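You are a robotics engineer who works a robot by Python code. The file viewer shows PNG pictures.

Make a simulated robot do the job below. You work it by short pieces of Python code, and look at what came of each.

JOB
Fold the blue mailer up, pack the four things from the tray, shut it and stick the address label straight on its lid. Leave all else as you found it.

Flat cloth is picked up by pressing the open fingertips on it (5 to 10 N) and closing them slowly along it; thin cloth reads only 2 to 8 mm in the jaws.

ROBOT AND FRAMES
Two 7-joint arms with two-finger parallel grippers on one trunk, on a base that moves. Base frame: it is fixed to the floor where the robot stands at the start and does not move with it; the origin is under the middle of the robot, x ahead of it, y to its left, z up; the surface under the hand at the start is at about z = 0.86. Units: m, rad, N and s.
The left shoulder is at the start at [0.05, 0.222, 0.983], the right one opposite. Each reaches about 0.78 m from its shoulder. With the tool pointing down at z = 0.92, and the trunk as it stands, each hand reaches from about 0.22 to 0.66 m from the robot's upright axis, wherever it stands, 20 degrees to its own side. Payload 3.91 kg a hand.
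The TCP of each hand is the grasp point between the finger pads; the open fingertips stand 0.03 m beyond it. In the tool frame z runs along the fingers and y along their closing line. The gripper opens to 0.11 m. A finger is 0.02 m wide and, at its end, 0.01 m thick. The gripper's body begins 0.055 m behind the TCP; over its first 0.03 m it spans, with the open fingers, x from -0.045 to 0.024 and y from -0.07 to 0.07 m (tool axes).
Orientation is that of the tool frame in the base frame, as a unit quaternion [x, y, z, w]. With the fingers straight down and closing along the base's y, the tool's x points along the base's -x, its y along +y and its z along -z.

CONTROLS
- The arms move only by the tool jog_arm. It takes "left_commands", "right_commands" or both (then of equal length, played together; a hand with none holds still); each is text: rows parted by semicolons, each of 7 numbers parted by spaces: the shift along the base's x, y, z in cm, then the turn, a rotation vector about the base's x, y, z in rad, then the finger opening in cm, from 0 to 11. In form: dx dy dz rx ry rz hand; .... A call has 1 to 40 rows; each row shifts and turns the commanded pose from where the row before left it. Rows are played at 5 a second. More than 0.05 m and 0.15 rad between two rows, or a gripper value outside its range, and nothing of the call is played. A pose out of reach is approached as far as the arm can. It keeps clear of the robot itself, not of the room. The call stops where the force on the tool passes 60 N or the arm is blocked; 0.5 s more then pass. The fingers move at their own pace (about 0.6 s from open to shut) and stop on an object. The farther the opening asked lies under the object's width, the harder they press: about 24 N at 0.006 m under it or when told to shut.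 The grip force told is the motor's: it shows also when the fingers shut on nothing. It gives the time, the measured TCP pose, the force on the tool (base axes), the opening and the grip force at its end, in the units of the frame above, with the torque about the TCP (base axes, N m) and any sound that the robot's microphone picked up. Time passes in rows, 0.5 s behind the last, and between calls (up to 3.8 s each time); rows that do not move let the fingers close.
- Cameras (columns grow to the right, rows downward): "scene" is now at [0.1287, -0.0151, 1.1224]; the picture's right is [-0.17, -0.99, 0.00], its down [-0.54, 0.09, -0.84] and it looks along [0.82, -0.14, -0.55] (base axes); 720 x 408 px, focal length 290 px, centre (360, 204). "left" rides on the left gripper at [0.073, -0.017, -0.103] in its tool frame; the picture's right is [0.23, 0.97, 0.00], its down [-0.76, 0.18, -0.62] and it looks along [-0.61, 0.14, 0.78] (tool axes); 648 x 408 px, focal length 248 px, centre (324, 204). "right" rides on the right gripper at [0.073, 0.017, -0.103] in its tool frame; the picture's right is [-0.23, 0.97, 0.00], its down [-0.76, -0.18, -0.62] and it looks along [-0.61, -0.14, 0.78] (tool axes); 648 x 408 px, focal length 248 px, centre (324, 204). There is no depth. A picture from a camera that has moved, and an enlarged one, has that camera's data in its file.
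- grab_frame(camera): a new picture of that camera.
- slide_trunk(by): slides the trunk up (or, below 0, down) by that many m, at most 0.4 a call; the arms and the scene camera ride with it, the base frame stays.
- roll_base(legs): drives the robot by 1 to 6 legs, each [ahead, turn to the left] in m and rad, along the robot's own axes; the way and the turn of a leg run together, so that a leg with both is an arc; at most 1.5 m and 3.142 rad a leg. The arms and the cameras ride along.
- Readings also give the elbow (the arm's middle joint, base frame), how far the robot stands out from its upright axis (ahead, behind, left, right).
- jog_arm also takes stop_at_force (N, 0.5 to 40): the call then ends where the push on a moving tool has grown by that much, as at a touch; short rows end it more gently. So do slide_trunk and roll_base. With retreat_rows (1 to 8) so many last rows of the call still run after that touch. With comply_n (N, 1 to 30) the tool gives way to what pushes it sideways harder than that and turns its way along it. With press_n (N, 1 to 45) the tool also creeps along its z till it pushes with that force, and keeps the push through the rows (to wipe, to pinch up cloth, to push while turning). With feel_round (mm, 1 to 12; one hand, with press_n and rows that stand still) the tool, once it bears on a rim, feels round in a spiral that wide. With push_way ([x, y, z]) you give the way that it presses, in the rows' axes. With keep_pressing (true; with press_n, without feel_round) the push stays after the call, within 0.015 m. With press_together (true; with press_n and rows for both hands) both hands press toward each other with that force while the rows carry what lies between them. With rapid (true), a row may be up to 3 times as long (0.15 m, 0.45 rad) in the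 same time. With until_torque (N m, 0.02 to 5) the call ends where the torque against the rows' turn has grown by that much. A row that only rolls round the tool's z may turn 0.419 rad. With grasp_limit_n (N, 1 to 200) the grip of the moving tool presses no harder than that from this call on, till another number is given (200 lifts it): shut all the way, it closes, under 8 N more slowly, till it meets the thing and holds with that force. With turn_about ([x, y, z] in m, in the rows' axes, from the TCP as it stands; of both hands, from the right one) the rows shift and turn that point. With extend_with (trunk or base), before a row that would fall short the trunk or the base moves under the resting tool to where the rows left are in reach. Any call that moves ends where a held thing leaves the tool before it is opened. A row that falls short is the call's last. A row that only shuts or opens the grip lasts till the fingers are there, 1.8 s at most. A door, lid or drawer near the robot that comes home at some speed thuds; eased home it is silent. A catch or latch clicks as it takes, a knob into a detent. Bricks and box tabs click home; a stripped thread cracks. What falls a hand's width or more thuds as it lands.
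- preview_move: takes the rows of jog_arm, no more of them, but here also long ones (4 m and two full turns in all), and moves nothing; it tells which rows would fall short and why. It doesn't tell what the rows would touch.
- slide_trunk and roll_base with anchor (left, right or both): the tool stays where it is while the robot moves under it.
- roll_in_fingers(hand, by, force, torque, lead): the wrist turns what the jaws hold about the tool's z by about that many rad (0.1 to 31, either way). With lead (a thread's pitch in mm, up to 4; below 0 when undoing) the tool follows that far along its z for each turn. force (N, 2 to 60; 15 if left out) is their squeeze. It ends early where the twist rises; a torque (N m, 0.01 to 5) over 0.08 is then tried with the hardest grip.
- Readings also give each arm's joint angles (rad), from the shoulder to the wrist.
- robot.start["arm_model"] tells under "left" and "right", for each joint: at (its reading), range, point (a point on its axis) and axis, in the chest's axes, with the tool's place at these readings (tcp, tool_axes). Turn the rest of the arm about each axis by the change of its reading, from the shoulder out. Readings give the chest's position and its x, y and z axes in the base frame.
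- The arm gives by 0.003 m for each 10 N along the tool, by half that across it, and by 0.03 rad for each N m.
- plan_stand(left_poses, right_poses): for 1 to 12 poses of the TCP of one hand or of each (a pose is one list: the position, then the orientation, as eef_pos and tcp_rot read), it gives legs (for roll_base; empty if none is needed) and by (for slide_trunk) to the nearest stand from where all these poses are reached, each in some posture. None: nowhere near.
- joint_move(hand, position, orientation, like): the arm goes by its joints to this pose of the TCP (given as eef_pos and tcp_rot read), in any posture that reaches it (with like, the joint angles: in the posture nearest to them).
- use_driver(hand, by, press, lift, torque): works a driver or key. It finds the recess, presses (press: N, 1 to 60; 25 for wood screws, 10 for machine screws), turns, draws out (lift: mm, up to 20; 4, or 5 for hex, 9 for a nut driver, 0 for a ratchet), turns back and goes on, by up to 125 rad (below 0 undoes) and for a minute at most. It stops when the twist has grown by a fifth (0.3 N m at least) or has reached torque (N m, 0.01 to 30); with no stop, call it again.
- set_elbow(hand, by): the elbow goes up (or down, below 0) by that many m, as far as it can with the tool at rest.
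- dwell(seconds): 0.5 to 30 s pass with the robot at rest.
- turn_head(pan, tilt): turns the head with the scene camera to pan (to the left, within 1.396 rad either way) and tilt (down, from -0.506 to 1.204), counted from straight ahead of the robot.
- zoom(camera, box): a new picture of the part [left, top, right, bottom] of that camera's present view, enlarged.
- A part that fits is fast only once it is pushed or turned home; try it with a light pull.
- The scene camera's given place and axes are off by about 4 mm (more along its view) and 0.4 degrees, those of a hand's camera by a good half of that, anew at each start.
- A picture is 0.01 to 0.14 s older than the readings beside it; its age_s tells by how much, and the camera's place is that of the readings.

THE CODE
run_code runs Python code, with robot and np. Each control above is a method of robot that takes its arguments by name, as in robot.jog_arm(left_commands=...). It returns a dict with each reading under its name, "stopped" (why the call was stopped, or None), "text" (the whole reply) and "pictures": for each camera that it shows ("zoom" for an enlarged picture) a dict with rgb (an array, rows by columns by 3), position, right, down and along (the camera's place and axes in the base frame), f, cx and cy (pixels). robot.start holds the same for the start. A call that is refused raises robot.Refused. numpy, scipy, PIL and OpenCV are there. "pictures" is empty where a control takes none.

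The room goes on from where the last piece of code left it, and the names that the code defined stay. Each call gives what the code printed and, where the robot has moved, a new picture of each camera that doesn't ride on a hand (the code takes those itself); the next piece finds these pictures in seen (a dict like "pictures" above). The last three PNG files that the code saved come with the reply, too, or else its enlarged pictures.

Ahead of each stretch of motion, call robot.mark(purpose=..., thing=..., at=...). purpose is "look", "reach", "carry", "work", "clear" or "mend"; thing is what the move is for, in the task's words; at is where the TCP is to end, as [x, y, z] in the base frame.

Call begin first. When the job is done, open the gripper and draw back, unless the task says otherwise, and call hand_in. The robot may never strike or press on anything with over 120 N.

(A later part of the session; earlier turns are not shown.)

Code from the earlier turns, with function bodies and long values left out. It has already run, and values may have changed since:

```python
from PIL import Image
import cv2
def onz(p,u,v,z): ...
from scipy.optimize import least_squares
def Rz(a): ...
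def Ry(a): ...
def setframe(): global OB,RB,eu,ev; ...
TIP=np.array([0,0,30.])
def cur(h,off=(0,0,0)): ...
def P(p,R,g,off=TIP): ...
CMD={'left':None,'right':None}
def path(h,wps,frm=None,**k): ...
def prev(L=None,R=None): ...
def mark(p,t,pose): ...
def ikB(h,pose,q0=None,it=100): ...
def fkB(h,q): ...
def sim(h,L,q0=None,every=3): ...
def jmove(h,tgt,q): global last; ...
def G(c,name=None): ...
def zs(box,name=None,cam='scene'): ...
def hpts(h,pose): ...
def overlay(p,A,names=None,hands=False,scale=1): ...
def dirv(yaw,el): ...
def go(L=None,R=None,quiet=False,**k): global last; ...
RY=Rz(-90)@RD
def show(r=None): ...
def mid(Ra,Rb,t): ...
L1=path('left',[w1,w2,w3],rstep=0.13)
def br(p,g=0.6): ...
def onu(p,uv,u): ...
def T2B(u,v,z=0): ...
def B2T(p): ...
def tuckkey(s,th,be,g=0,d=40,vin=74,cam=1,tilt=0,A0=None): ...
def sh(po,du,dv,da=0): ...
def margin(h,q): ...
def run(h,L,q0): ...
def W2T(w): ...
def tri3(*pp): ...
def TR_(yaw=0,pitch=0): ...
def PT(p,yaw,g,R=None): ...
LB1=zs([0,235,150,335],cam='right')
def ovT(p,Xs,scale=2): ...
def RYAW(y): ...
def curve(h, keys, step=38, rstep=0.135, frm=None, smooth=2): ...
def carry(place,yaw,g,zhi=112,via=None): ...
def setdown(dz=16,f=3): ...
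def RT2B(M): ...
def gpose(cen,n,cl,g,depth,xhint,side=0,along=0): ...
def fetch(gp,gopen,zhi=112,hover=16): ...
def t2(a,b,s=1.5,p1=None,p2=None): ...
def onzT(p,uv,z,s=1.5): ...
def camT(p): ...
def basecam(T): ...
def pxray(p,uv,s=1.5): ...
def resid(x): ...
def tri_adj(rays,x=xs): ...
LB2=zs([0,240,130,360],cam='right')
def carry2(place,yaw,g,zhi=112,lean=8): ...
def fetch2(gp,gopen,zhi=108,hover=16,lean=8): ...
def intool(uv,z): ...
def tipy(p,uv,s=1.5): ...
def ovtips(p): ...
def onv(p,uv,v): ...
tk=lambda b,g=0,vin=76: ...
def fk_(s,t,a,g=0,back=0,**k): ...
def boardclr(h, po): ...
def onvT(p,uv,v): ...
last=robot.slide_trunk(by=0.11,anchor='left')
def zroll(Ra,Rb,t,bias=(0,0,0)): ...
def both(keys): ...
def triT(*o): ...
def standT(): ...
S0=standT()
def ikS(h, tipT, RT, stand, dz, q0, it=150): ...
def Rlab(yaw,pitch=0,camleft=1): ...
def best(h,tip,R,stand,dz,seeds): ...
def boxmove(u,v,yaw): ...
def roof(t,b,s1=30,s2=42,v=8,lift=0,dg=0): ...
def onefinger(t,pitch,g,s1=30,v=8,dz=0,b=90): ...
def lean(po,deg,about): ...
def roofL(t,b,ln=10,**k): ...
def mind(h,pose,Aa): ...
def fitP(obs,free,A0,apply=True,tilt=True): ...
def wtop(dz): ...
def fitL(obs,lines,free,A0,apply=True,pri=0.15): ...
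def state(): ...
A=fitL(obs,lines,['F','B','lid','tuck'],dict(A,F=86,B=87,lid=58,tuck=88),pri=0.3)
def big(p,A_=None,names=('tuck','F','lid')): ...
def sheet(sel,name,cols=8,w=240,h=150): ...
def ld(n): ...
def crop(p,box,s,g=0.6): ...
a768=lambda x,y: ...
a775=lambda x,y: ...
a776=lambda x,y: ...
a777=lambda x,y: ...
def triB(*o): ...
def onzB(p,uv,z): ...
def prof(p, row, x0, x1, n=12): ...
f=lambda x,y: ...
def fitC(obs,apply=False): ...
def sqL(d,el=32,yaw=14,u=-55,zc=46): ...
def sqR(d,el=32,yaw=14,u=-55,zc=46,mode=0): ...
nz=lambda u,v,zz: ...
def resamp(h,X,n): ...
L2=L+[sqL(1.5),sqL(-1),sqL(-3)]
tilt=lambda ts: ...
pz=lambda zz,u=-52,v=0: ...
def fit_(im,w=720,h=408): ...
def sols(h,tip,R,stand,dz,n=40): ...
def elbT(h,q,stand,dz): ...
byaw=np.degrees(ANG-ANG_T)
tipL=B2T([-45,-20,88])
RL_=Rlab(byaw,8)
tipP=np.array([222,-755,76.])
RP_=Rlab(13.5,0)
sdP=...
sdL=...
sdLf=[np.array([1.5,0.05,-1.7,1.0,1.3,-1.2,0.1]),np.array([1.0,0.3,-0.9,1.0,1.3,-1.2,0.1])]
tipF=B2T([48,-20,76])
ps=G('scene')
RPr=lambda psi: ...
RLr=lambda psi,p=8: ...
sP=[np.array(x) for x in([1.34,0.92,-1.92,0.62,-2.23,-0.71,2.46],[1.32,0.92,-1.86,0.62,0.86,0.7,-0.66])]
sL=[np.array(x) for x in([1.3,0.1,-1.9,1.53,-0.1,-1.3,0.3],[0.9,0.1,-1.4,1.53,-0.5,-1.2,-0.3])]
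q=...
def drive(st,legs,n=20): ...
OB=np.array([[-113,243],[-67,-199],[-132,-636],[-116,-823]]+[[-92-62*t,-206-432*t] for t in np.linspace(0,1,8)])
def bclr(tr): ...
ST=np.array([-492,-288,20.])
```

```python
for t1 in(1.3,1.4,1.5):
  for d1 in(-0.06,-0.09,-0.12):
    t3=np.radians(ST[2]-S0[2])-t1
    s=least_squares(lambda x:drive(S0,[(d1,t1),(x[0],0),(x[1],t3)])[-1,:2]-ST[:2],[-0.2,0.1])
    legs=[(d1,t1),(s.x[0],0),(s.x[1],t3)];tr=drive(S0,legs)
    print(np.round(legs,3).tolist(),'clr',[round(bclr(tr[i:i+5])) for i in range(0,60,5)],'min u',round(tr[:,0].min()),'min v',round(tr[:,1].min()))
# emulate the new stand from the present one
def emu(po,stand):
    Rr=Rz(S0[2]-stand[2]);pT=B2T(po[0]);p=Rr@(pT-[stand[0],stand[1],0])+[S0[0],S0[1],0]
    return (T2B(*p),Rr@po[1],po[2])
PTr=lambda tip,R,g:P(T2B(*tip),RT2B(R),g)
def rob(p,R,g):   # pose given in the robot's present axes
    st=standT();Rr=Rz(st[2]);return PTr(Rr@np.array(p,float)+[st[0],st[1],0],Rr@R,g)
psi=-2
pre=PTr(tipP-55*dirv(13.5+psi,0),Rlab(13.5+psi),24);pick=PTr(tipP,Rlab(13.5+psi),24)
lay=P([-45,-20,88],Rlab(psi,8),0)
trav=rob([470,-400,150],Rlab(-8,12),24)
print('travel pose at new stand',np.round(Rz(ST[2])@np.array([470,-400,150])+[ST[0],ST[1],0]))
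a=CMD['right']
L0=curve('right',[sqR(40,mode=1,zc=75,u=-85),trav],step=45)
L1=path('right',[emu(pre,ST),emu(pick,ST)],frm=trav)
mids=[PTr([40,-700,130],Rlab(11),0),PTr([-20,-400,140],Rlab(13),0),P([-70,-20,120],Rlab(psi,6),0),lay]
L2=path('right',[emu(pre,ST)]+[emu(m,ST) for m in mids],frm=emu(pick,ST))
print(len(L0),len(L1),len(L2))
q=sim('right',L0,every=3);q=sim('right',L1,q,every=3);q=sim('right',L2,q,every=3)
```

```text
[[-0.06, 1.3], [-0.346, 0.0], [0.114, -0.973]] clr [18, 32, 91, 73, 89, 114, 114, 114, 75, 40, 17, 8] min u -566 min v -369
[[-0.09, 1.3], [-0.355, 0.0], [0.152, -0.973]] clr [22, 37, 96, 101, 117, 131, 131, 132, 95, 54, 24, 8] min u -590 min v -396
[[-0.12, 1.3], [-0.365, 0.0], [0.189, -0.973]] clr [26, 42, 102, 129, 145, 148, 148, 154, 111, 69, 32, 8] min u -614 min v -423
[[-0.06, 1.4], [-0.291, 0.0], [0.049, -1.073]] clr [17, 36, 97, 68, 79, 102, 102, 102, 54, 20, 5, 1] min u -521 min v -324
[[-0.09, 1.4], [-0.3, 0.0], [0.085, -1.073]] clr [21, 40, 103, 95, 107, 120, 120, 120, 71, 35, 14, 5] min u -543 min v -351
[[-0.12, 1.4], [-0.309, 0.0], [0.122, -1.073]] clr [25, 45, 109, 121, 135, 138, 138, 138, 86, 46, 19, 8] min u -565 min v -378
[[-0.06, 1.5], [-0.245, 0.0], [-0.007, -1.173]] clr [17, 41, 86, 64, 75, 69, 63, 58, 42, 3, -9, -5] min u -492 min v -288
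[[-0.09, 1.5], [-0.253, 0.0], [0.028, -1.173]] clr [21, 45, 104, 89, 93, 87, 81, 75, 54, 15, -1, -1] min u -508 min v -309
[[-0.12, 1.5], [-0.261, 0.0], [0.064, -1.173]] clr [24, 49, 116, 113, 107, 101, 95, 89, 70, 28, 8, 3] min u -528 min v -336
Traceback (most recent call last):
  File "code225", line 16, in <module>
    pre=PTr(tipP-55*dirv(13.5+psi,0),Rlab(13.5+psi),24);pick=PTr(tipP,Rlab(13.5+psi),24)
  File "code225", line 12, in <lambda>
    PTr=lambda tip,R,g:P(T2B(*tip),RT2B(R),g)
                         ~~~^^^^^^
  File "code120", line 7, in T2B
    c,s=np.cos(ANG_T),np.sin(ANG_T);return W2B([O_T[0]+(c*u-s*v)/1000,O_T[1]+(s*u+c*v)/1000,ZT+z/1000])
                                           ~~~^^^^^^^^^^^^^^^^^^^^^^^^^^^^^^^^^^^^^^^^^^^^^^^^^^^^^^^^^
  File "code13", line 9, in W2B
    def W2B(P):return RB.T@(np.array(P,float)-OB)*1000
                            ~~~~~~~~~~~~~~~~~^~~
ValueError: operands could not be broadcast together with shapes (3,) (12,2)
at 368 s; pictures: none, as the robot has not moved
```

```python
OBS=OB.copy();setframe();print(OB,cur('left',TIP)[0])
def bclr(tr):
    m=1e3
    for x,y,h in tr:
        d=OBS-[x,y];c,s=np.cos(h),np.sin(h);l=np.abs(np.c_[c*d[:,0]+s*d[:,1],-s*d[:,0]+c*d[:,1]])-(293-83)
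        m=min(m,(np.linalg.norm(np.maximum(l,0),axis=1)-83-12).min())
    return m
ST=np.array([-510,-292,19.])
pre=PTr(tipP-55*dirv(13.5+psi,0),Rlab(13.5+psi),24);pick=PTr(tipP,Rlab(13.5+psi),24)
lay=P([-45,-20,88],Rlab(psi,8),0)
trav=rob([470,-430,140],Rlab(-10,12),24)
print('travel pose at new stand',np.round(Rz(ST[2])@np.array([470,-430,140])+[ST[0],ST[1],0]))
L0=curve('right',[sqR(40,mode=1,zc=75,u=-85),trav],step=45)
L1=path('right',[emu(pre,ST),emu(pick,ST)],frm=trav)
mids=[PTr([40,-700,130],Rlab(11),0),PTr([-20,-400,140],Rlab(13),0),P([-70,-20,120],Rlab(psi,6),0),lay]
L2=path('right',[emu(pre,ST)]+[emu(m,ST) for m in mids],frm=emu(pick,ST))
print(len(L0),len(L1),len(L2))
q=sim('right',L0,every=3);q=sim('right',L1,q,every=3);q=sim('right',L2,q,every=3)
prev(R=L0+L1)
prev(R=L0[2::3]+[L0[-1]]+L1[2::3]+[L1[-1]]+L2[1::2]+[L2[-1]])
```

```text
[0.69472077 0.04421974 0.8597    ] [-47.37837322   0.44313644  71.84923134]
travel pose at new stand [  74. -546.  140.]
15 10 28
0 [ 1.12  1.29 -1.71  2.08 -0.04 -0.34  1.54] err 0.0000 elbow [-477. -351.  301.]
3 [ 0.7   1.43 -1.32  2.1  -0.6  -0.32  2.34] err 0.0000 elbow [-525. -351.  305.]
6 [ 0.54  1.5  -1.22  2.11 -0.92 -0.48  2.99] err 0.0000 elbow [-543. -350.  318.]
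9 [-0.57  1.3   0.01  2.12 -0.76 -0.45  3.  ] err 0.0000 elbow [-591. -329.  271.]
12 [-0.63  1.15  0.18  2.14 -0.52 -0.5   3.  ] err 0.0002 elbow [-614. -308.  241.]
14 [-0.61  1.08  0.25  2.15 -0.33 -0.57  3.  ] err 0.0002 elbow [-621. -298.  225.]
0 [-0.62  1.02  0.31  2.05 -0.37 -0.42  3.  ] err 0.0000 elbow [-628. -288.  214.]
3 [-0.46  0.87  0.38  1.67 -0.48  0.01  2.99] err 0.0000 elbow [-617. -265.  173.]
6 [-0.15  0.8   0.41  1.15 -0.53  0.46  2.86] err 0.0001 elbow [-560. -267.  146.]
9 [ 0.38  0.82  0.21  0.56 -0.59  0.72  2.72] err 0.0000 elbow [-459. -294.  169.]
0 [ 0.17  0.82  0.29  0.76 -0.54  0.66  2.76] err 0.0000 elbow [-498. -286.  157.]
3 [-0.35  0.76  0.54  1.33 -0.48  0.44  2.85] err 0.0001 elbow [-600. -250.  146.]
6 [-0.7   0.63  0.71  1.78 -0.47  0.27  2.9 ] err 0.0000 elbow [-675. -203.  161.]
9 [-0.72  0.54  0.54  2.08 -0.54  0.01  2.85] err 0.0000 elbow [-681. -176.  149.]
12 [-0.64  0.47  0.26  2.28 -0.65 -0.25  2.74] err 0.0000 elbow [-666. -156.  126.]
15 [-0.49  0.33 -0.08  2.35 -0.8  -0.46  2.58] err 0.0000 elbow [-629. -121.   90.]
18 [-0.24  0.14 -0.36  2.21 -0.91 -0.63  2.43] err 0.0000 elbow [-554.  -77.   57.]
21 [-0.07 -0.11 -0.5   1.96 -1.07 -0.69  2.42] err 0.0000 elbow [-486.  -17.   53.]
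24 [ 0.11 -0.33 -0.55  1.62 -1.27 -0.73  2.55] err 0.0000 elbow [-421.   33.   74.]
27 [ 0.27 -0.39 -0.51  1.31 -1.35 -0.73  2.72] err 0.0000 elbow [-379.   38.   90.]
preview(25): every row is in reach
preview(25): every row is in reach
at 368 s; pictures: scene
```

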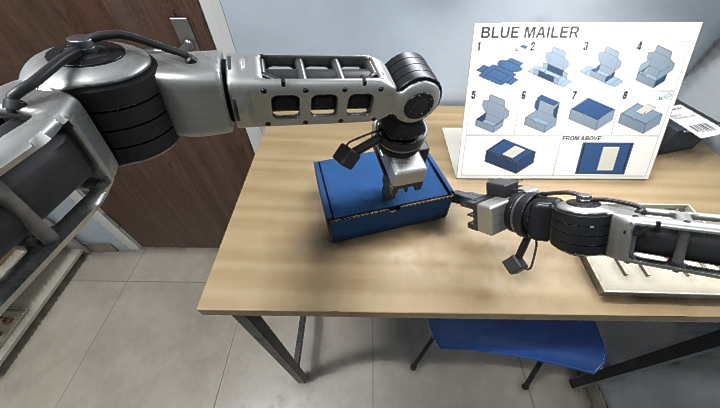

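```python
for uv in[(82,252),(0,372),(110,250),(220,247)]:print('shelf/door foot',np.round(W2T(onz(ps,uv[0],uv[1],0))))
trav=rob([440,-400,185],Rlab(-8,0),24)
qT,e=ikB('right',trav,np.array([0.8,1.2,-1.4,1.7,1.5,0.5,1.8]));print(np.round(qT,2),e)
L1=path('right',[emu(pre,ST),emu(pick,ST)],frm=trav)
L2=path('right',[emu(pre,ST)]+[emu(m,ST) for m in mids],frm=emu(pick,ST))
q=sim('right',L1,qT,every=3);q=sim('right',L2,q,every=3)
w0=sqR(45,mode=1,zc=105,u=-85,el=22)
R0=curve('right',[sqR(22,mode=1,zc=62,u=-72),w0],step=30)
q0=sim('right',R0,every=5)
for t in np.linspace(0,1,8):
    p_,R_,pts_=fkB('right',q0+(qT-q0)*t);po=(p_,R_,0.)
    print(np.round(B2T(p_+R_@TIP)),round(mind('right',po,A)),boardclr('right',po))
```

```text
shelf/door foot [ 461. 1478. -860.]
shelf/door foot [ -94. 1459. -860.]
shelf/door foot [ 474. 1337. -860.]
shelf/door foot [ 497.  760. -860.]
[ 0.65  1.67 -1.42  2.29  2.23  1.06  0.72] 1.736565247294994e-06
0 [ 0.65  1.68 -1.44  2.18  2.15  1.    0.84] err 0.0000 elbow [-574. -344.  361.]
3 [ 0.63  1.64 -1.47  1.82  1.9   0.89  1.23] err 0.0000 elbow [-568. -346.  350.]
6 [ 0.61  1.5  -1.48  1.35  1.61  0.86  1.65] err 0.0000 elbow [-543. -350.  315.]
9 [ 0.7   1.23 -1.5   0.76  1.29  0.85  2.09] err 0.0001 elbow [-488. -342.  258.]
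10 [ 0.77  1.11 -1.53  0.56  1.19  0.83  2.21] err 0.0000 elbow [-456. -333.  241.]
0 [ 0.69  1.23 -1.49  0.76  1.28  0.85  2.09] err 0.0000 elbow [-488. -341.  257.]
3 [ 0.51  1.54 -1.46  1.33  1.58  0.94  1.73] err 0.0001 elbow [-552. -349.  323.]
6 [ 0.45  1.77 -1.53  1.78  1.74  1.09  1.48] err 0.0000 elbow [-584. -340.  384.]
9 [ 0.48  1.72 -1.5   2.08  1.92  1.13  1.09] err 0.0000 elbow [-578. -343.  370.]
12 [ 0.5   1.53 -1.47  2.28  2.09  1.23  0.69] err 0.0000 elbow [-551. -349.  321.]
15 [ 0.54  1.2  -1.45  2.35  2.2   1.38  0.31] err 0.0000 elbow [-497. -336.  242.]
18 [ 0.63  0.82 -1.41  2.21  2.34  1.46  0.06] err 0.0000 elbow [-419. -288.  175.]
21 [ 0.71  0.48 -1.4   1.96  2.42  1.5  -0.05] err 0.0000 elbow [-349. -218.  143.]
24 [ 0.78  0.16 -1.38  1.62  2.47  1.46 -0.07] err 0.0000 elbow [-295. -137.  141.]
27 [ 0.81  0.02 -1.37  1.31  2.5   1.32  0.01] err 0.0000 elbow [-279.  -99.  146.]
0 [ 1.13  1.24 -1.73  2.07 -0.04 -0.37  1.51] err 0.0000 elbow [-464. -350.  297.]
2 [ 0.9   1.39 -1.48  2.14 -0.47 -0.29  1.83] err 0.0002 elbow [-510. -352.  305.]
[  45. -218.  104.] 52 117
[   4. -198.   84.] 44 150
[ -28. -177.   97.] 58 184
[ -39. -169.  132.] 82 204
[ -27. -187.  172.] 99 201
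[  -3. -233.  201.] 99 186
[  16. -305.  205.] 99 172
[  12. -390.  185.] 99 173
at 368 s; pictures: none, as the robot has not moved
```

```python
a=CMD['left']
travL=rob([500,250,185],Ry(-30)@RY,0)
print(np.round(travL[0]+travL[1]@TIP), np.round(ikB('left',travL)[0],2))
L0=curve('left',[(a[0]+[0,0,35.],a[1],0.),P([-30,120,160],mid(a[1],travL[1],0.5),0),travL],step=42)
R0=curve('right',[sqR(22,mode=1,zc=62,u=-72),w0],step=30)
n=len(L0);R0=resamp('right',R0,n)
print(n,[round(mind('left',w,A)) for w in L0],[round(mind('right',w,A)) for w in R0])
if prev(L0,R0):
    mark('clear','blue mailer',travL)
    go(L0,R0)
z=zs([300,135,470,250],'z.png');pr=G('right','r.png');pl=G('left','l.png')
```

```text
[ 59. 287. 185.] [ 1.78  1.07 -1.73  2.04  1.23 -1.26 -0.54]
9 [22, 42, 57, 69, 87, 99, 99, 99, 99] [11, 16, 21, 25, 29, 34, 39, 46, 52]
preview(9): every row is in reach
left tip [58.2, 288.7, 186.1] z [ 0.47 -0.12 -0.87] y [ 0.84 -0.22  0.49] g 0.0 F [-0.3  0.2 -0.5] T [0.   0.   0.02] gf 18.8 q [ 1.72  1.08 -1.66  2.03  1.23 -1.3  -0.56]
right tip [-83.1, -170.7, 103.7] z [ 0.89  0.25 -0.38] y [-0.24  0.97  0.09] g 0.0 F [-0.3 -0.5 -0.9] T [-0.03 -0.01  0.03] gf 18.8 q [ 0.92  1.39 -1.49  2.13 -0.42 -0.27  1.78]
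stopped: None ['time: 370.1']
at 370 s; pictures: scene, z.png, r.png, l.png
```

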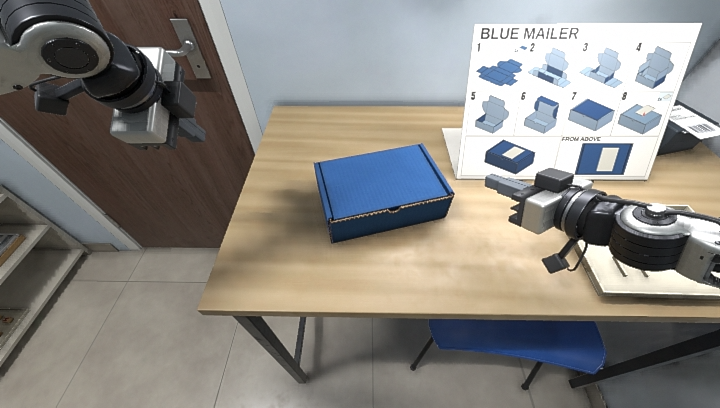

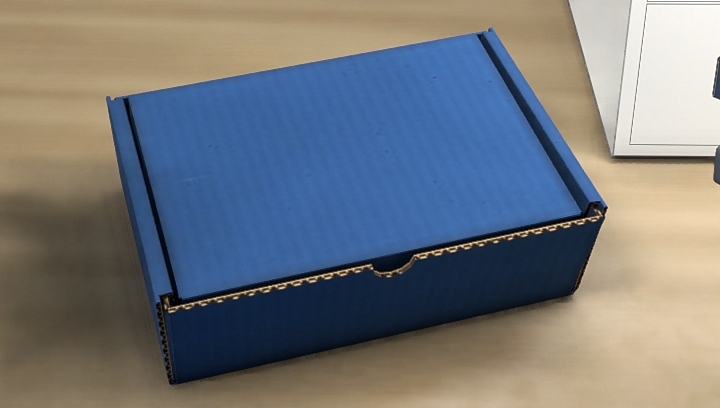

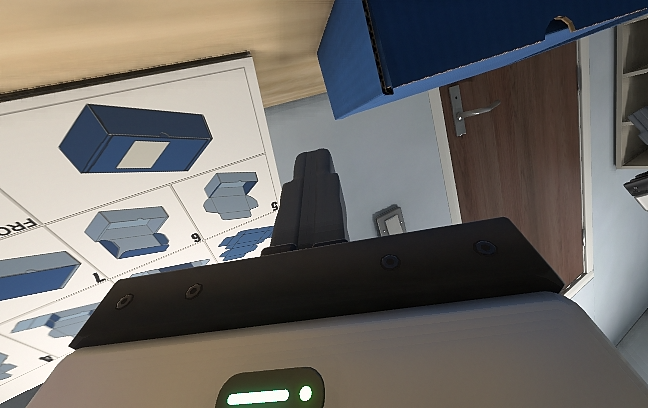

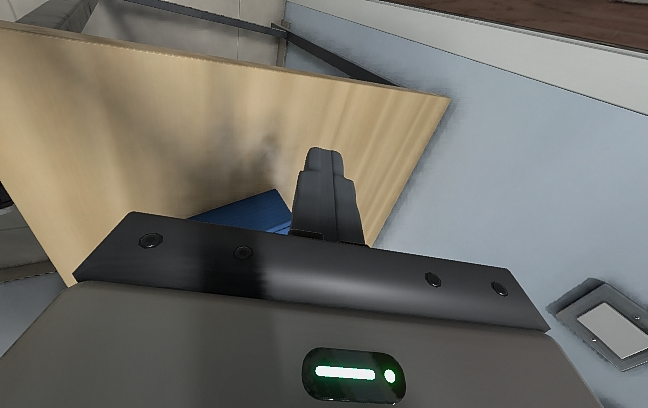

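```python
zS0=z;zLabS0=zs([640,90,720,160])
trav=rob([475,-440,170],Rlab(-8,0),0)
qT,e=ikB('right',trav,np.array([0.8,1.4,-1.5,2.0,1.8,0.8,1.3]));print(np.round(qT,2),e)
q0=np.array(last['right_joint angles'])
for t in np.linspace(0,1,8):
    p_,R_,pts_=fkB('right',q0+(qT-q0)*t);po=(p_,R_,0.)
    print(np.round(B2T(p_+R_@TIP)),round(mind('right',po,A)),boardclr('right',po))
t1=1.4;d1=-0.10;t3=np.radians(ST[2]-S0[2])-t1
s=least_squares(lambda x:drive(S0,[(d1,t1),(x[0],0),(x[1],t3)])[-1,:2]-ST[:2],[-0.2,0.1])
legs=[[d1,t1],[round(float(s.x[0]),3),0.],[round(float(s.x[1]),3),round(float(t3),3)]];tr_=drive(S0,legs)
print(legs,[round(bclr(tr_[i:i+5])) for i in range(0,60,5)])
tp=np.array([[x+np.cos(h)*475+np.sin(h)*440,y+np.sin(h)*475-np.cos(h)*440] for x,y,h in tr_]);print(np.round(tp[::5]),np.round(tp[-1]))
```

```text
[ 0.79  1.61 -1.5   2.08  2.19  0.92  0.83] 5.6356864599387575e-05
[  45. -217.  103.] 51 117
[  15. -208.   83.] 45 138
[  -4. -198.   89.] 52 158
[  -7. -198.  115.] 63 167
[   8. -220.  147.] 86 160
[  32. -269.  172.] 99 145
[  50. -342.  181.] 99 132
[  48. -429.  170.] 99 133
[[-0.1, 1.4], [-0.279, 0.0], [0.061, -1.09]] [22, 42, 105, 103, 115, 126, 126, 126, 77, 43, 25, 21]
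[[  72. -395.]
 [ 152. -201.]
 [ 161.    8.]
 [  98.  208.]
 [  -2.  330.]
 [ -13.  261.]
 [ -23.  192.]
 [ -33.  123.]
 [ -20.   43.]
 [  67.  -98.]
 [ 113. -258.]
 [ 114. -424.]] [  82. -553.]
at 370 s; pictures: 953_zoom.png
```

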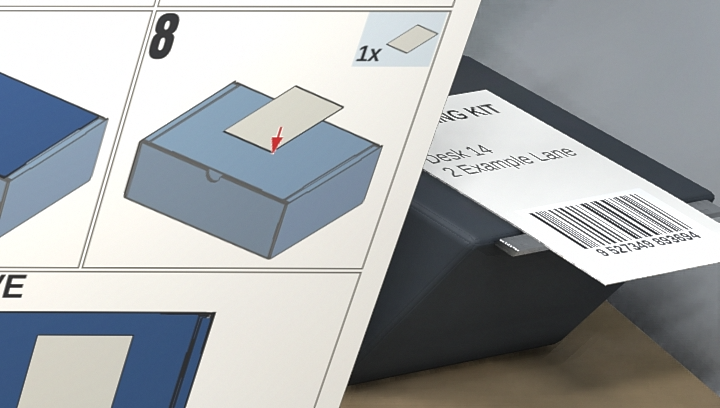

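```python
trav=rob([440,-420,175],Rlab(-8,0),0)
qT,e=ikB('right',trav,np.array([0.8,1.4,-1.5,2.0,1.8,0.8,1.3]));print(np.round(qT,2),e)
for t in np.linspace(0,1,6):
    p_,R_,pts_=fkB('right',q0+(qT-q0)*t);po=(p_,R_,0.)
    print(np.round(B2T(p_+R_@TIP)),round(mind('right',po,A)),boardclr('right',po))
mark('reach','address label',pick)
jmove('right',trav,qT)
print(standT())
last=robot.roll_base(legs=legs);CMD['left']=None;CMD['right']=None
show();print(standT(),last['text'][-400:])
```

```text
[ 0.75  1.68 -1.54  2.22  2.17  1.02  0.8 ] 3.1308073888915883e-07
[  45. -217.  103.] 51 117
[  -8. -195.   83.] 50 160
[ -31. -182.  115.] 71 191
[ -16. -210.  164.] 99 189
[  13. -292.  190.] 99 169
[  12. -410.  175.] 99 170
left tip [58.0, 288.4, 186.1] z [ 0.47 -0.12 -0.87] y [ 0.84 -0.22  0.49] g 0.0 F [ 1.4  0.6 -0.8] T [ 0.01 -0.    0.  ] gf 18.8 q [ 1.74  1.07 -1.67  2.03  1.24 -1.3  -0.56]
right tip [-167.6, -347.0, 174.2] z [ 0.92 -0.39  0.  ] y [0. 0. 1.] g 0.0 F [0.2 0.2 0. ] T [-0.03 -0.02 -0.01] gf 19.1 q [ 0.67  1.69 -1.46  2.23  2.18  1.02  0.8 ]
stopped: None ['time: 373.9']
[-4.36738393e+02  3.26025282e-01  1.24881068e+00]
left tip [-156.1, 191.9, 185.3] z [ 0.49  0.04 -0.87] y [0.87 0.06 0.49] g 0.0 F [-0.3 -0.7  0.6] T [-0.03  0.    0.01] gf 18.7 q [ 1.74  1.07 -1.68  2.03  1.23 -1.29 -0.55]
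right tip [-168.6, -480.6, 175.9] z [ 1.   -0.07 -0.  ] y [0. 0. 1.] g 0.0 F [-0.3  0.1  0.3] T [ 0.02 -0.02  0.03] gf 18.6 q [ 0.67  1.68 -1.46  2.22  2.17  1.03  0.8 ]
stopped: None ['time: 382.1']
[-509.52806511 -290.89745181   19.29698123] 
right_joint angles: [0.667, 1.676, -1.464, 2.218, 2.171, 1.028, 0.803]
right_elbow: [0.1542, -0.581, 1.2225]
trunk travel left (down, up): [-0.451, 0.031]
robot x, y, heading: [0.0612, -0.0649, 0.092]
stands out: [0.506, 0.293, 0.537, 0.581]
chest position: [0.0627, -0.0659, 1.2093]
chest axes: [[0.9955, 0.0945, 0.0003], [-0.0945, 0.9955, 0.0], [-0.0003, 0.0, 1.0]]
head pan, tilt: [-0.002, 0.869]
at 382 s; pictures: scene
```

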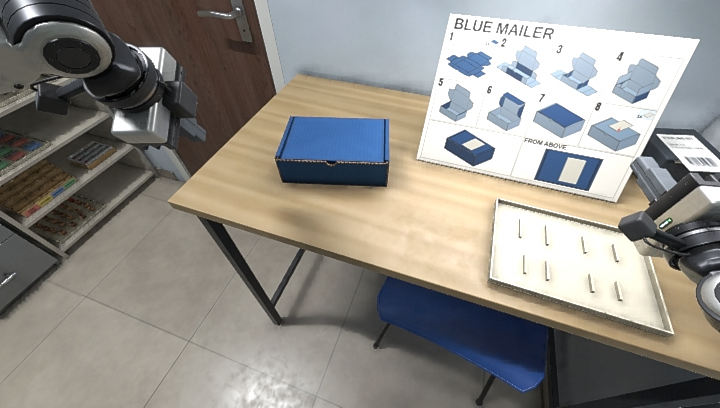

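```python
S0_old=S0.copy();S0=standT()
for h in('left','right'):
    p_,R_,g_=cur(h);CMD[h]=(p_,R_,0.)
z=zs([265,105,405,195]);A.update(B=90,lid=92,F=86,tuck=90)
Image.fromarray(overlay(dict(z,rgb=br(z)),A,names=['lid','F','oL','oR'],scale=2)).save('a.png')
zl1=zs([635,118,720,180]);
LQ=[[(200.5,-722.3,76),(219.1,-793.7,76),(331.2,-769.1,76),(312.6,-697.7,76)]]
Image.fromarray(ovT(dict(zl1,rgb=br(zl1,0.8)),LQ)).save('b.png')
pr=G('right');Image.fromarray(ovT(dict(pr,rgb=br(pr,0.8)),LQ)).save('c.png')
```

```text
at 382 s; pictures: a.png, b.png, c.png
```

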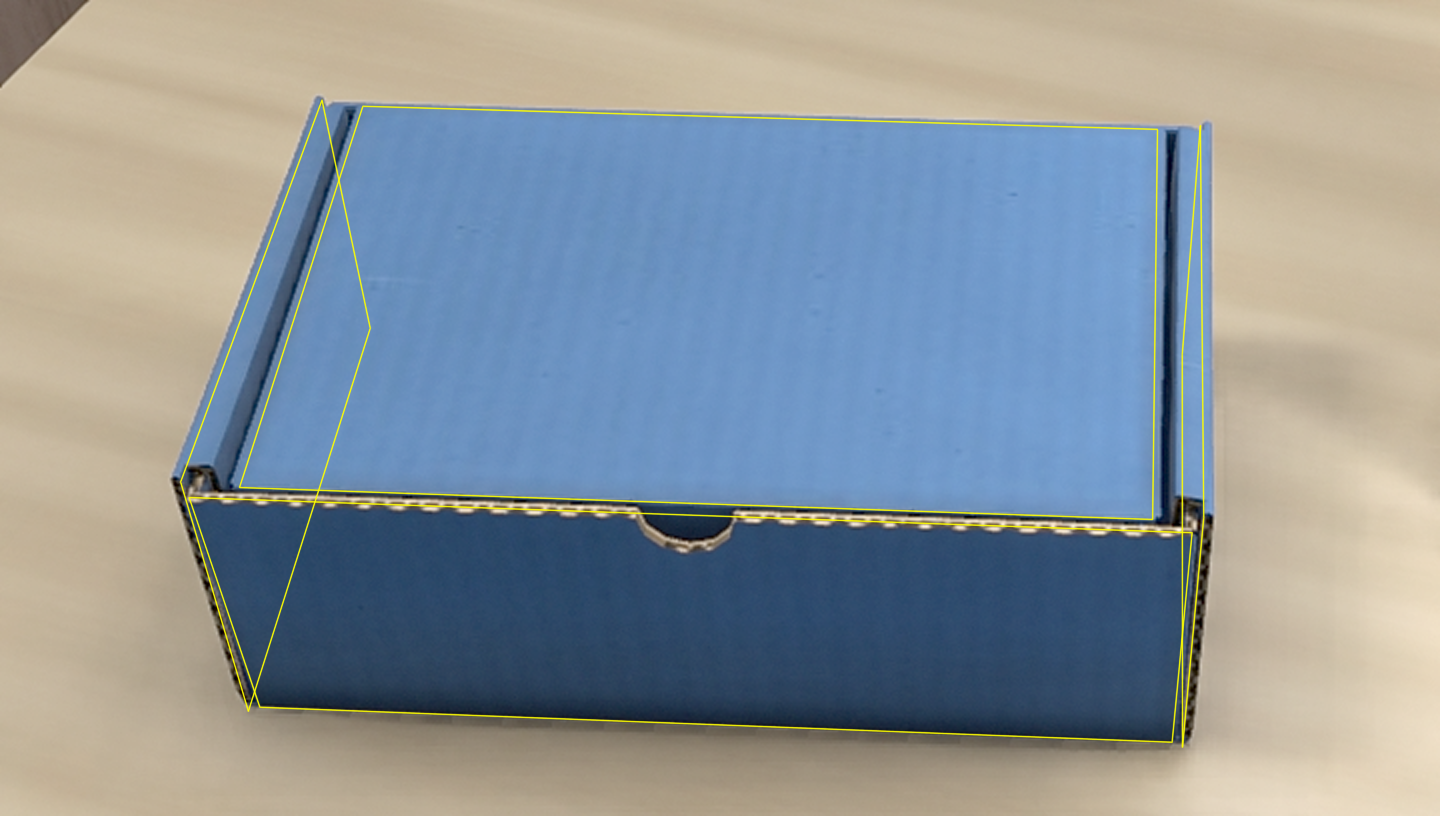

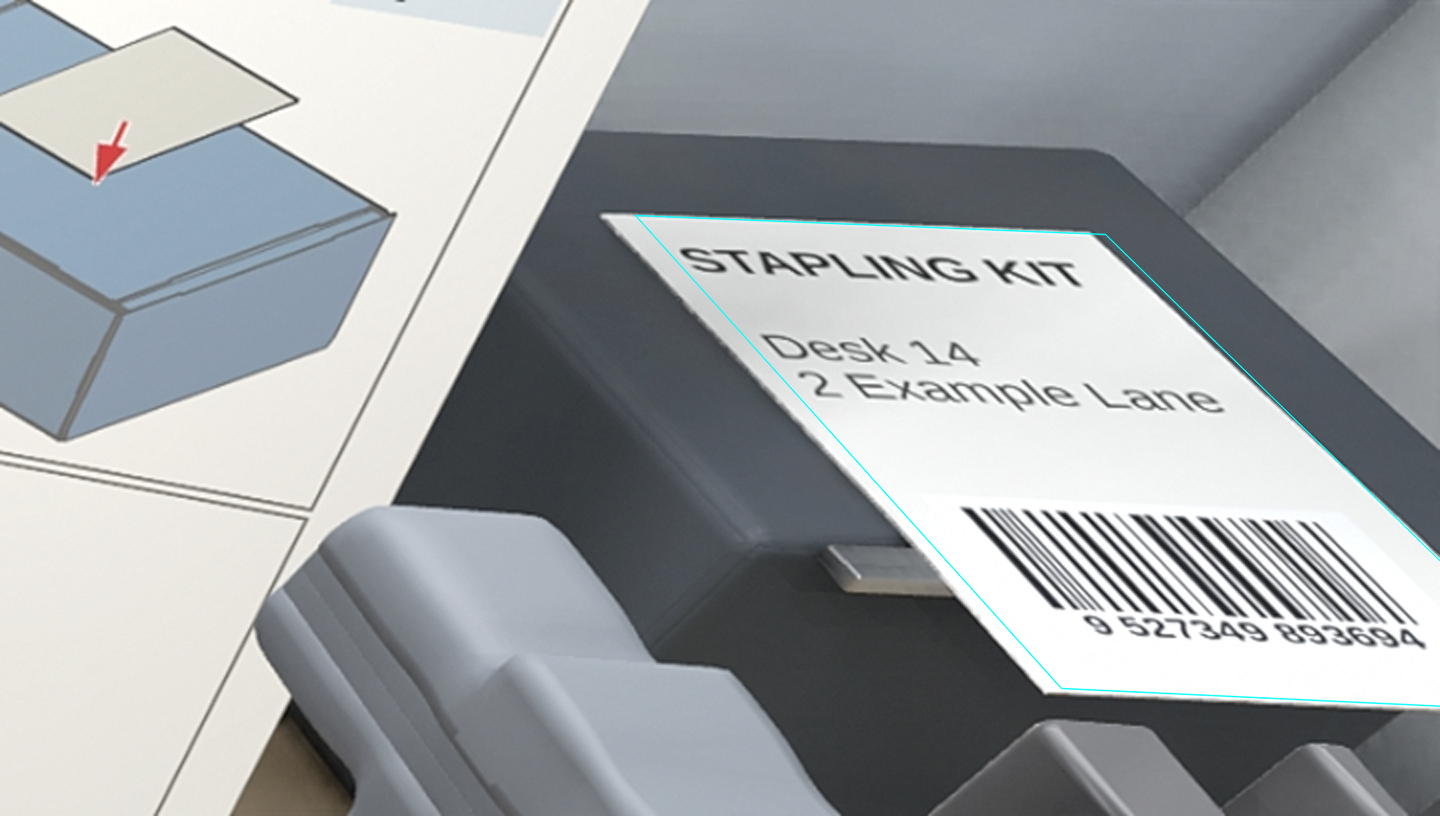

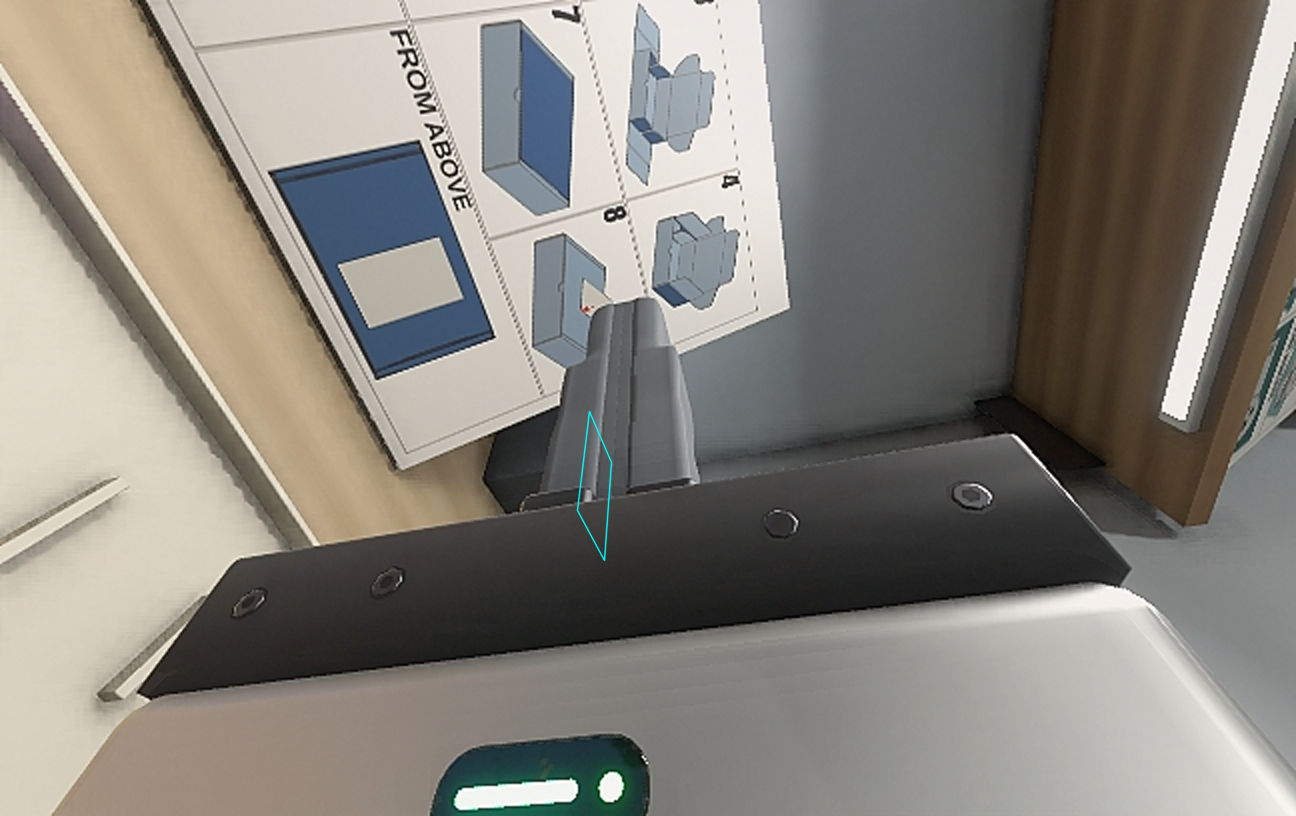

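```python
for uv in[(600,213),(1095,234),(1044,692)]:print(onzT(zl1,uv,76,2))
LC=np.array([209.3,-756.8,76.]);LY=13.5
lp=lambda d,g,dz=0,dv=0,yaw=LY-1.5:PTr(LC+d*dirv(LY,0)+dv*dirv(LY+90,0)+[0,0,dz],Rlab(yaw),g)
R0=curve('right',[PTr([62,-680,135],Rlab(11.5),14),lp(-95,26,dz=8),lp(-32,26)],step=40)
gs=np.minimum(26,np.arange(1,len(R0)+1)*6.5);R0=[(w[0],w[1],float(g_)) for w,g_ in zip(R0,gs)]
q=None
for w in R0:
    q,e=ikB('right',w,q);pts_=np.array([B2T(x) for x in fkB('right',q)[2]]);hp=np.vstack([[B2T(x) for x in X] for X in hpts('right',w).values()])
    print(np.round(B2T(w[0]+w[1]@TIP)),np.round(q,2),'elbow',np.round(pts_[3]),'hand min v,z',np.round(hp[:,1:].min(0)),boardclr('right',w))
if prev(R=R0+[lp(12,26)]):
    mark('reach','address label',lp(12,0))
    go(R=R0)
pr=G('right');Image.fromarray(ovT(dict(pr,rgb=br(pr,0.8)),LQ)).save('c.png')
zl2=zs([635,118,720,180],'b.png');zr1=zs([240,60,420,200],'a.png','right')
```

```text
[ 311.4 -692.3   76. ]
[ 330.7 -767.5   76. ]
[ 198.8 -719.6   76. ]
[  50. -574.  166.] [ 0.65  1.72 -1.49  2.14  2.06  1.    0.96] elbow [-302. -770.  370.] hand min v,z [-667.  109.] 128
[  54. -608.  156.] [ 0.63  1.74 -1.52  2.04  1.96  0.99  1.11] elbow [-306. -771.  376.] hand min v,z [-701.   99.] 121
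[  59. -642.  145.] [ 0.61  1.75 -1.55  1.92  1.86  0.98  1.26] elbow [-307. -771.  377.] hand min v,z [-735.   88.] 113
[  67. -675.  134.] [ 0.6   1.73 -1.57  1.79  1.77  0.99  1.41] elbow [-303. -770.  372.] hand min v,z [-769.   77.] 109
[  78. -706.  121.] [ 0.59  1.68 -1.58  1.63  1.69  0.99  1.55] elbow [-296. -768.  361.] hand min v,z [-800.   64.] 109
[  93. -736.  106.] [ 0.58  1.62 -1.59  1.45  1.62  1.    1.69] elbow [-286. -765.  344.] hand min v,z [-830.   49.] 116
[ 113. -761.   92.] [ 0.57  1.52 -1.58  1.23  1.54  1.    1.83] elbow [-272. -758.  321.] hand min v,z [-856.   35.] 126
[ 144. -773.   81.] [ 0.61  1.4  -1.57  1.01  1.45  0.96  1.96] elbow [-254. -745.  292.] hand min v,z [-868.   24.] 129
[ 178. -764.   76.] [ 0.67  1.29 -1.55  0.84  1.36  0.9   2.04] elbow [-234. -728.  270.] hand min v,z [-860.   19.] 119
preview(10): every row is in reach
left tip [-155.7, 191.5, 185.3] z [ 0.49  0.04 -0.87] y [0.87 0.06 0.49] g 0.0 F [ 1.4 -0.4  0.4] T [0.   0.03 0.04] gf 18.3 q [ 1.76  1.07 -1.67  2.03  1.25 -1.31 -0.56]
right tip [-102.1, -732.6, 74.2] z [ 1.   -0.07  0.  ] y [-0.  0.  1.] g 26.2 F [-0.  -0.2  0.6] T [-0.01  0.05 -0.03] gf 0.1 q [ 0.65  1.31 -1.5   0.86  1.34  0.88  2.04]
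stopped: None ['time: 384.5']
at 385 s; pictures: scene, c.png, b.png, a.png
```

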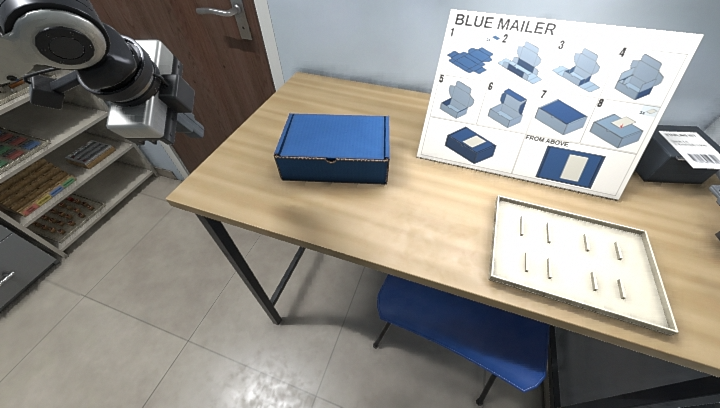

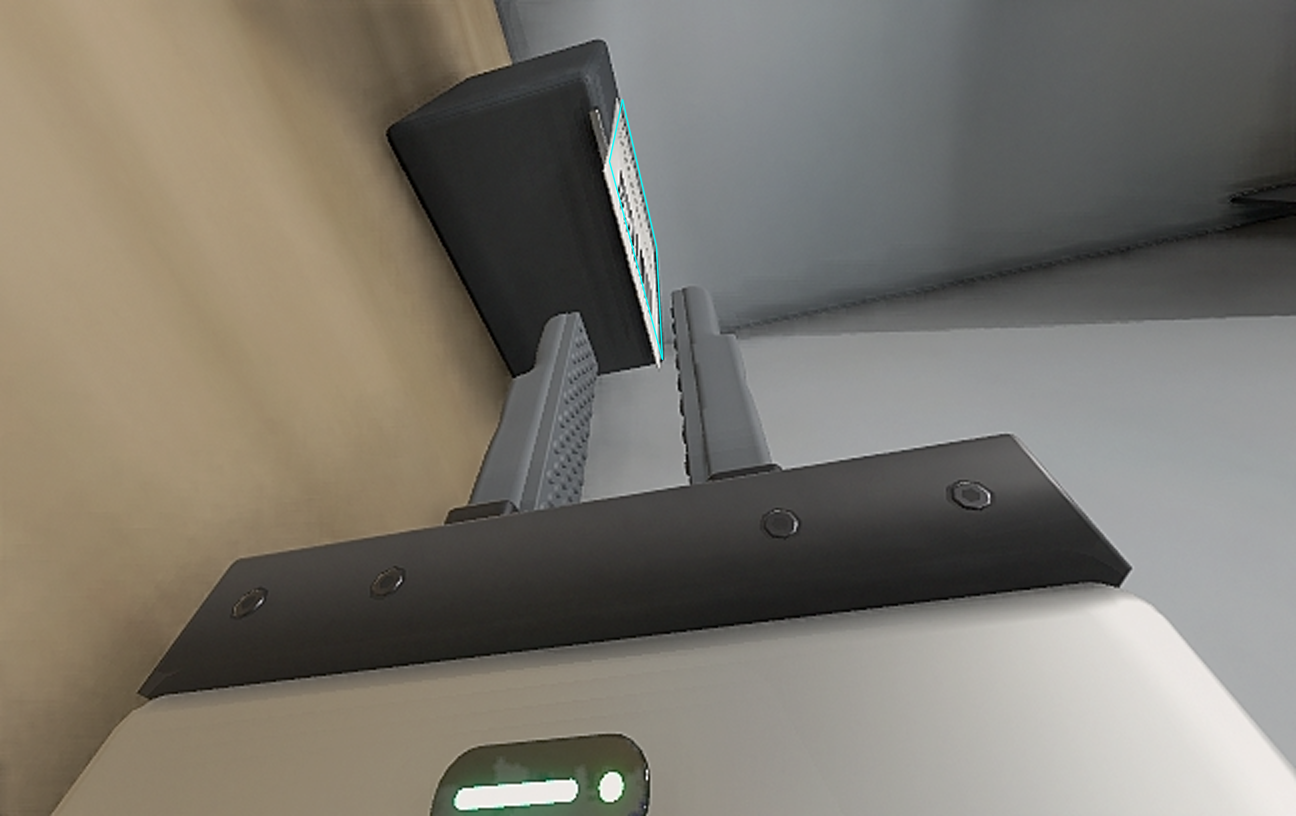

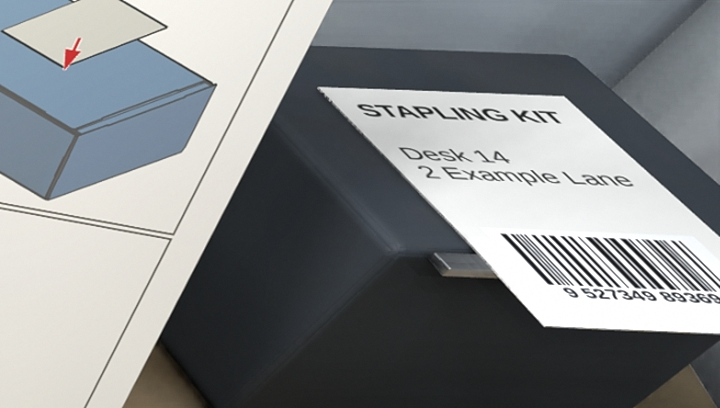

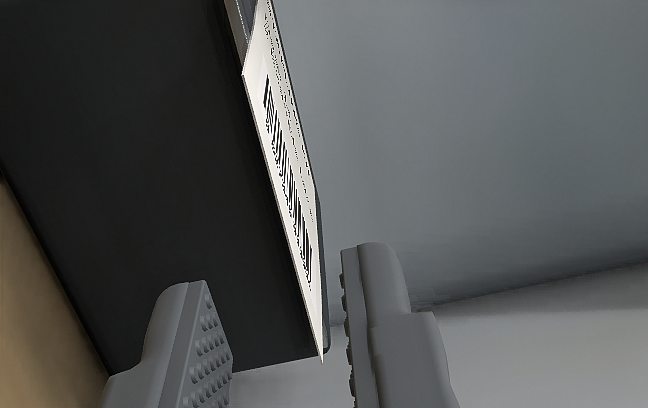

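```python
print('near-left',triT((zl2,(545,326)),(zr1,(243,74))), triT((zl2,(545,326)),(zr1,(243,74)),(zLabS0,(607,284))))
print('near-right',triT((zr1,(323,361)),(LB2,(13*LB2['rgb'].shape[1]/720,170))))
for zz in(74,75,76):
    print(zz,'NL',onzT(zr1,(243,74),zz,1),onzT(zl2,(545,326),zz,1),'NR',onzT(zr1,(323,361),zz,1),'FL',onzT(zl2,(318,87),zz,1),'FR',onzT(zl2,(564,97),zz,1))
print('tip',B2T(cur('right',TIP)[0]),'cmd',B2T(CMD['right'][0]+CMD['right'][1]@TIP),'cam',W2T(pr['position']))
ps=G('scene');zw=zs([520,330,640,408],'a.png')
print(last['text'])
```

```text
near-left (array([ 204. , -724. ,   73.1]), array([0.4, 0.4])) (array([ 202.3, -723.9,   73.9]), array([1.2, 0.4, 1. ]))
near-right (array([ 225.9, -799.7,   74. ]), array([0.5, 0.5]))
74 NL [ 200.1 -724.2   74. ] [ 202.  -722.3   74. ] NR [ 221.5 -797.6   74. ] FL [ 314.9 -694.7   74. ] FR [ 334.2 -769.1   74. ]
75 NL [ 192.2 -724.2   75. ] [ 200.5 -721.1   75. ] NR [ 212.5 -794.    75. ] FL [ 313.1 -693.6   75. ] FR [ 332.3 -767.8   75. ]
76 NL [ 184.3 -724.1   76. ] [ 198.9 -719.8   76. ] NR [ 203.6 -790.4   76. ] FL [ 311.2 -692.4   76. ] FR [ 330.4 -766.4   76. ]
tip [ 178.8229966  -764.36509828   74.21996065] cmd [ 178.18416255 -764.27025164   76.        ] cam [  38.79668159 -723.22580553   94.45899289]
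time: 384.5
left_eef_pos: [0.5188, 0.2295, 1.0712]
left_tcp_rot: [0.65, 0.717, 0.189, 0.168]
left_ft_force: [1.4, -0.4, 0.4]
left_wrist_torque: [0.0, 0.03, 0.04]
left_gripper_width: 0.0
left_finger_force: 18.3
left_joint angles: [1.759, 1.068, -1.674, 2.026, 1.251, -1.306, -0.559]
left_elbow: [0.2231, 0.4256, 1.2292]
right_eef_pos: [0.5843, -0.69, 0.9338]
right_tcp_rot: [0.508, 0.49, 0.492, 0.51]
right_ft_force: [0.0, -0.2, 0.6]
right_wrist_torque: [-0.01, 0.05, -0.03]
right_gripper_width: 0.0262
right_finger_force: 0.1
right_joint angles: [0.648, 1.307, -1.499, 0.864, 1.342, 0.881, 2.044]
right_elbow: [0.2178, -0.5579, 1.1247]
right joints allow a turn about the tool's z of: [0.873, -5.061]
trunk travel left (down, up): [-0.443, 0.039]
robot x, y, heading: [0.0612, -0.0649, 0.092]
stands out: [0.507, 0.293, 0.537, 0.708]
chest position: [0.0611, -0.0659, 1.2017]
chest axes: [[0.9956, 0.0942, 0.0], [-0.0942, 0.9956, 0.0], [0.0, 0.0, 1.0]]
head pan, tilt: [-0.002, 0.869]
at 385 s; pictures: a.png
```

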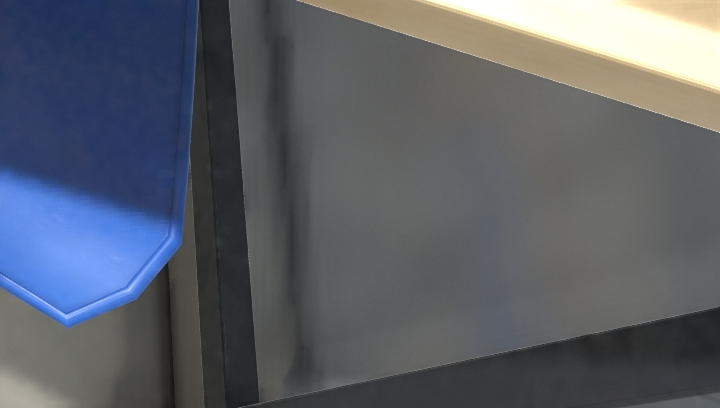

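```python
for zz in(70,72,74):print('blade corner',zz,(onzT(zl2,(444,268),zz,1)-[201.5,-723.5,0])@dirv(13.8,0))
LC=np.array([210.6,-758.6,76.]);LY=13.8
lp=lambda d,g,dz=0,dv=0,yaw=12:PTr(LC+d*dirv(LY,0)+dv*dirv(LY+90,0)+[0,0,dz],Rlab(yaw),g)
R1=[lp(-12,26,dz=-0.5),lp(4,21,dz=-0.5),lp(14,16,dz=-0.5)]
mark('reach','address label',R1[-1])
go(R=R1,stop_at_force=4)
zr2=zs([220,60,420,260],'a.png','right');zl3=zs([635,118,720,180],'b.png')
print('tip',B2T(cur('right',TIP)[0]))
```

```text
blade corner 70 30.403461289982996
blade corner 72 27.86831189246076
blade corner 74 25.2121957211897
left tip [-155.7, 191.5, 185.3] z [ 0.49  0.04 -0.87] y [0.87 0.06 0.49] g 0.0 F [-0.2 -0.5 -0.1] T [-0.01  0.    0.04] gf 18.9 q [ 1.76  1.07 -1.67  2.03  1.25 -1.31 -0.56]
right tip [-56.4, -737.4, 76.2] z [ 1.   -0.07  0.  ] y [-0.  0.  1.] g 15.9 F [ 0.2 -0.5 -0.1] T [ 0.01 -0.02  0.01] gf 0.1 q [ 0.77  1.12 -1.52  0.55  1.17  0.84  2.23]
stopped: None ['time: 386.9']
tip [ 224.09391598 -756.62229592   76.22109568]
at 387 s; pictures: scene, a.png, b.png
```

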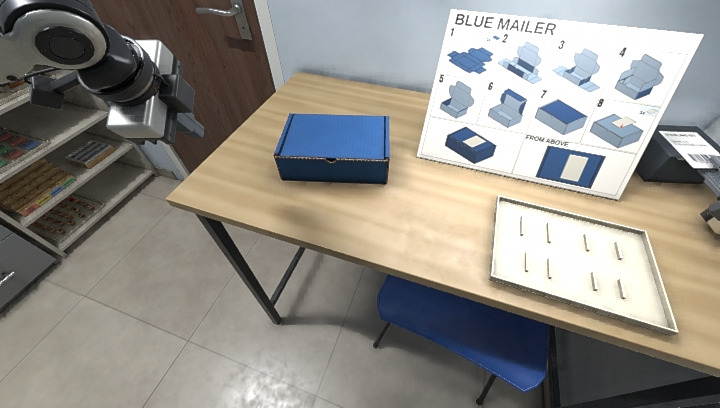

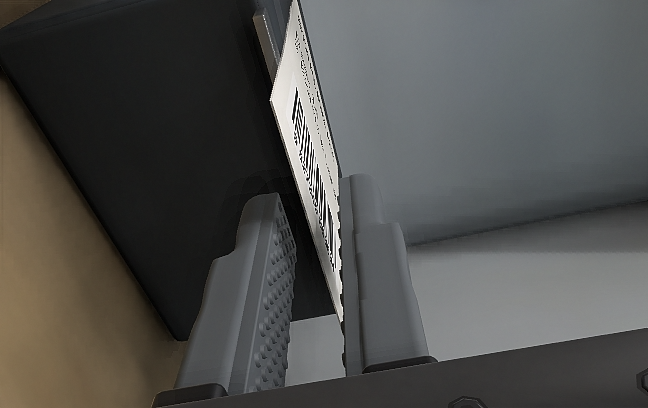

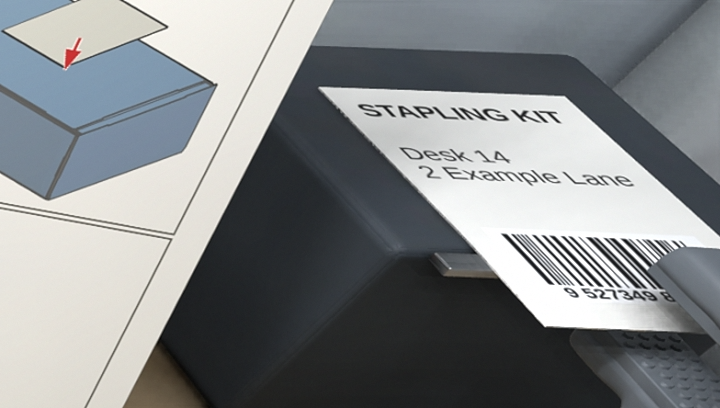

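```python
X,e=triT((zr2,(272,98)),(zr1,(243,74)));print(X,e, triT((zr2,(272,98)),(zl3,(545,327))))
po=cur('right');print('NL in tool',(T2B(*X)-po[0])@po[1])
```

```text
[ 223.6 -724.5   71.2] [0.2 0.2] (array([ 201.7, -722.6,   74.5]), array([0.7, 0.7]))
NL in tool [31.54890061 -4.98505841 36.09206968]
at 387 s; pictures: none, as the robot has not moved
```

```python
g0=lp(14.5,0,dz=-1)
mark('work','address label (pinch and peel it off)',lp(-12,0,dz=2))
go(R=[g0,g0,g0,g0])
zr3=zs([220,60,420,260],None,'right');zl4=zs([635,118,720,180])
go(R=[lp(10,0,dz=-0.5),lp(4,0,dz=0),lp(-3,0,dz=0.5),lp(-12,0,dz=1.5)],stop_at_force=10)
zr4=zs([220,60,420,260],None,'right');zl5=zs([635,118,720,180])
Image.fromarray(np.vstack([np.hstack([zr3['rgb'],zl4['rgb']]),np.hstack([zr4['rgb'],zl5['rgb']])])).save('a.png')
```

```text
left tip [-155.8, 191.6, 185.2] z [ 0.49  0.04 -0.87] y [0.87 0.06 0.49] g 0.0 F [-0.3 -0.1 -0.1] T [-0.01  0.    0.01] gf 18.7 q [ 1.76  1.07 -1.67  2.03  1.25 -1.31 -0.56]
right tip [-57.3, -736.6, 75.6] z [ 1.   -0.07  0.  ] y [-0.01 -0.    1.  ] g 0.4 F [ 0.4 -0.3  1.7] T [ 0.01 -0.09  0.01] gf 23.5 q [ 0.77  1.12 -1.52  0.55  1.17  0.84  2.23]
stopped: None ['time: 388.0']
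left tip [-155.7, 191.4, 185.4] z [ 0.49  0.04 -0.87] y [0.87 0.06 0.49] g 0.0 F [ 0.2  0.2 -0.1] T [ 0.03  0.01 -0.02] gf 18.9 q [ 1.76  1.07 -1.67  2.03  1.25 -1.31 -0.56]
right tip [-57.4, -736.8, 75.9] z [ 1.   -0.06  0.01] y [-0.01  0.    1.  ] g 0.4 F [ 0.4 -0.5 -0.1] T [-0.04 -0.05 -0.1 ] gf 24.4 q [ 0.76  1.13 -1.51  0.56  1.17  0.84  2.22]
stopped: stopped in row 2 (right hand): the force on the tool changed by as much as was asked; the commanded pose now lies on the row's line, as far along as the tool got ['time: 389.1']
at 389 s; pictures: scene, a.png
```

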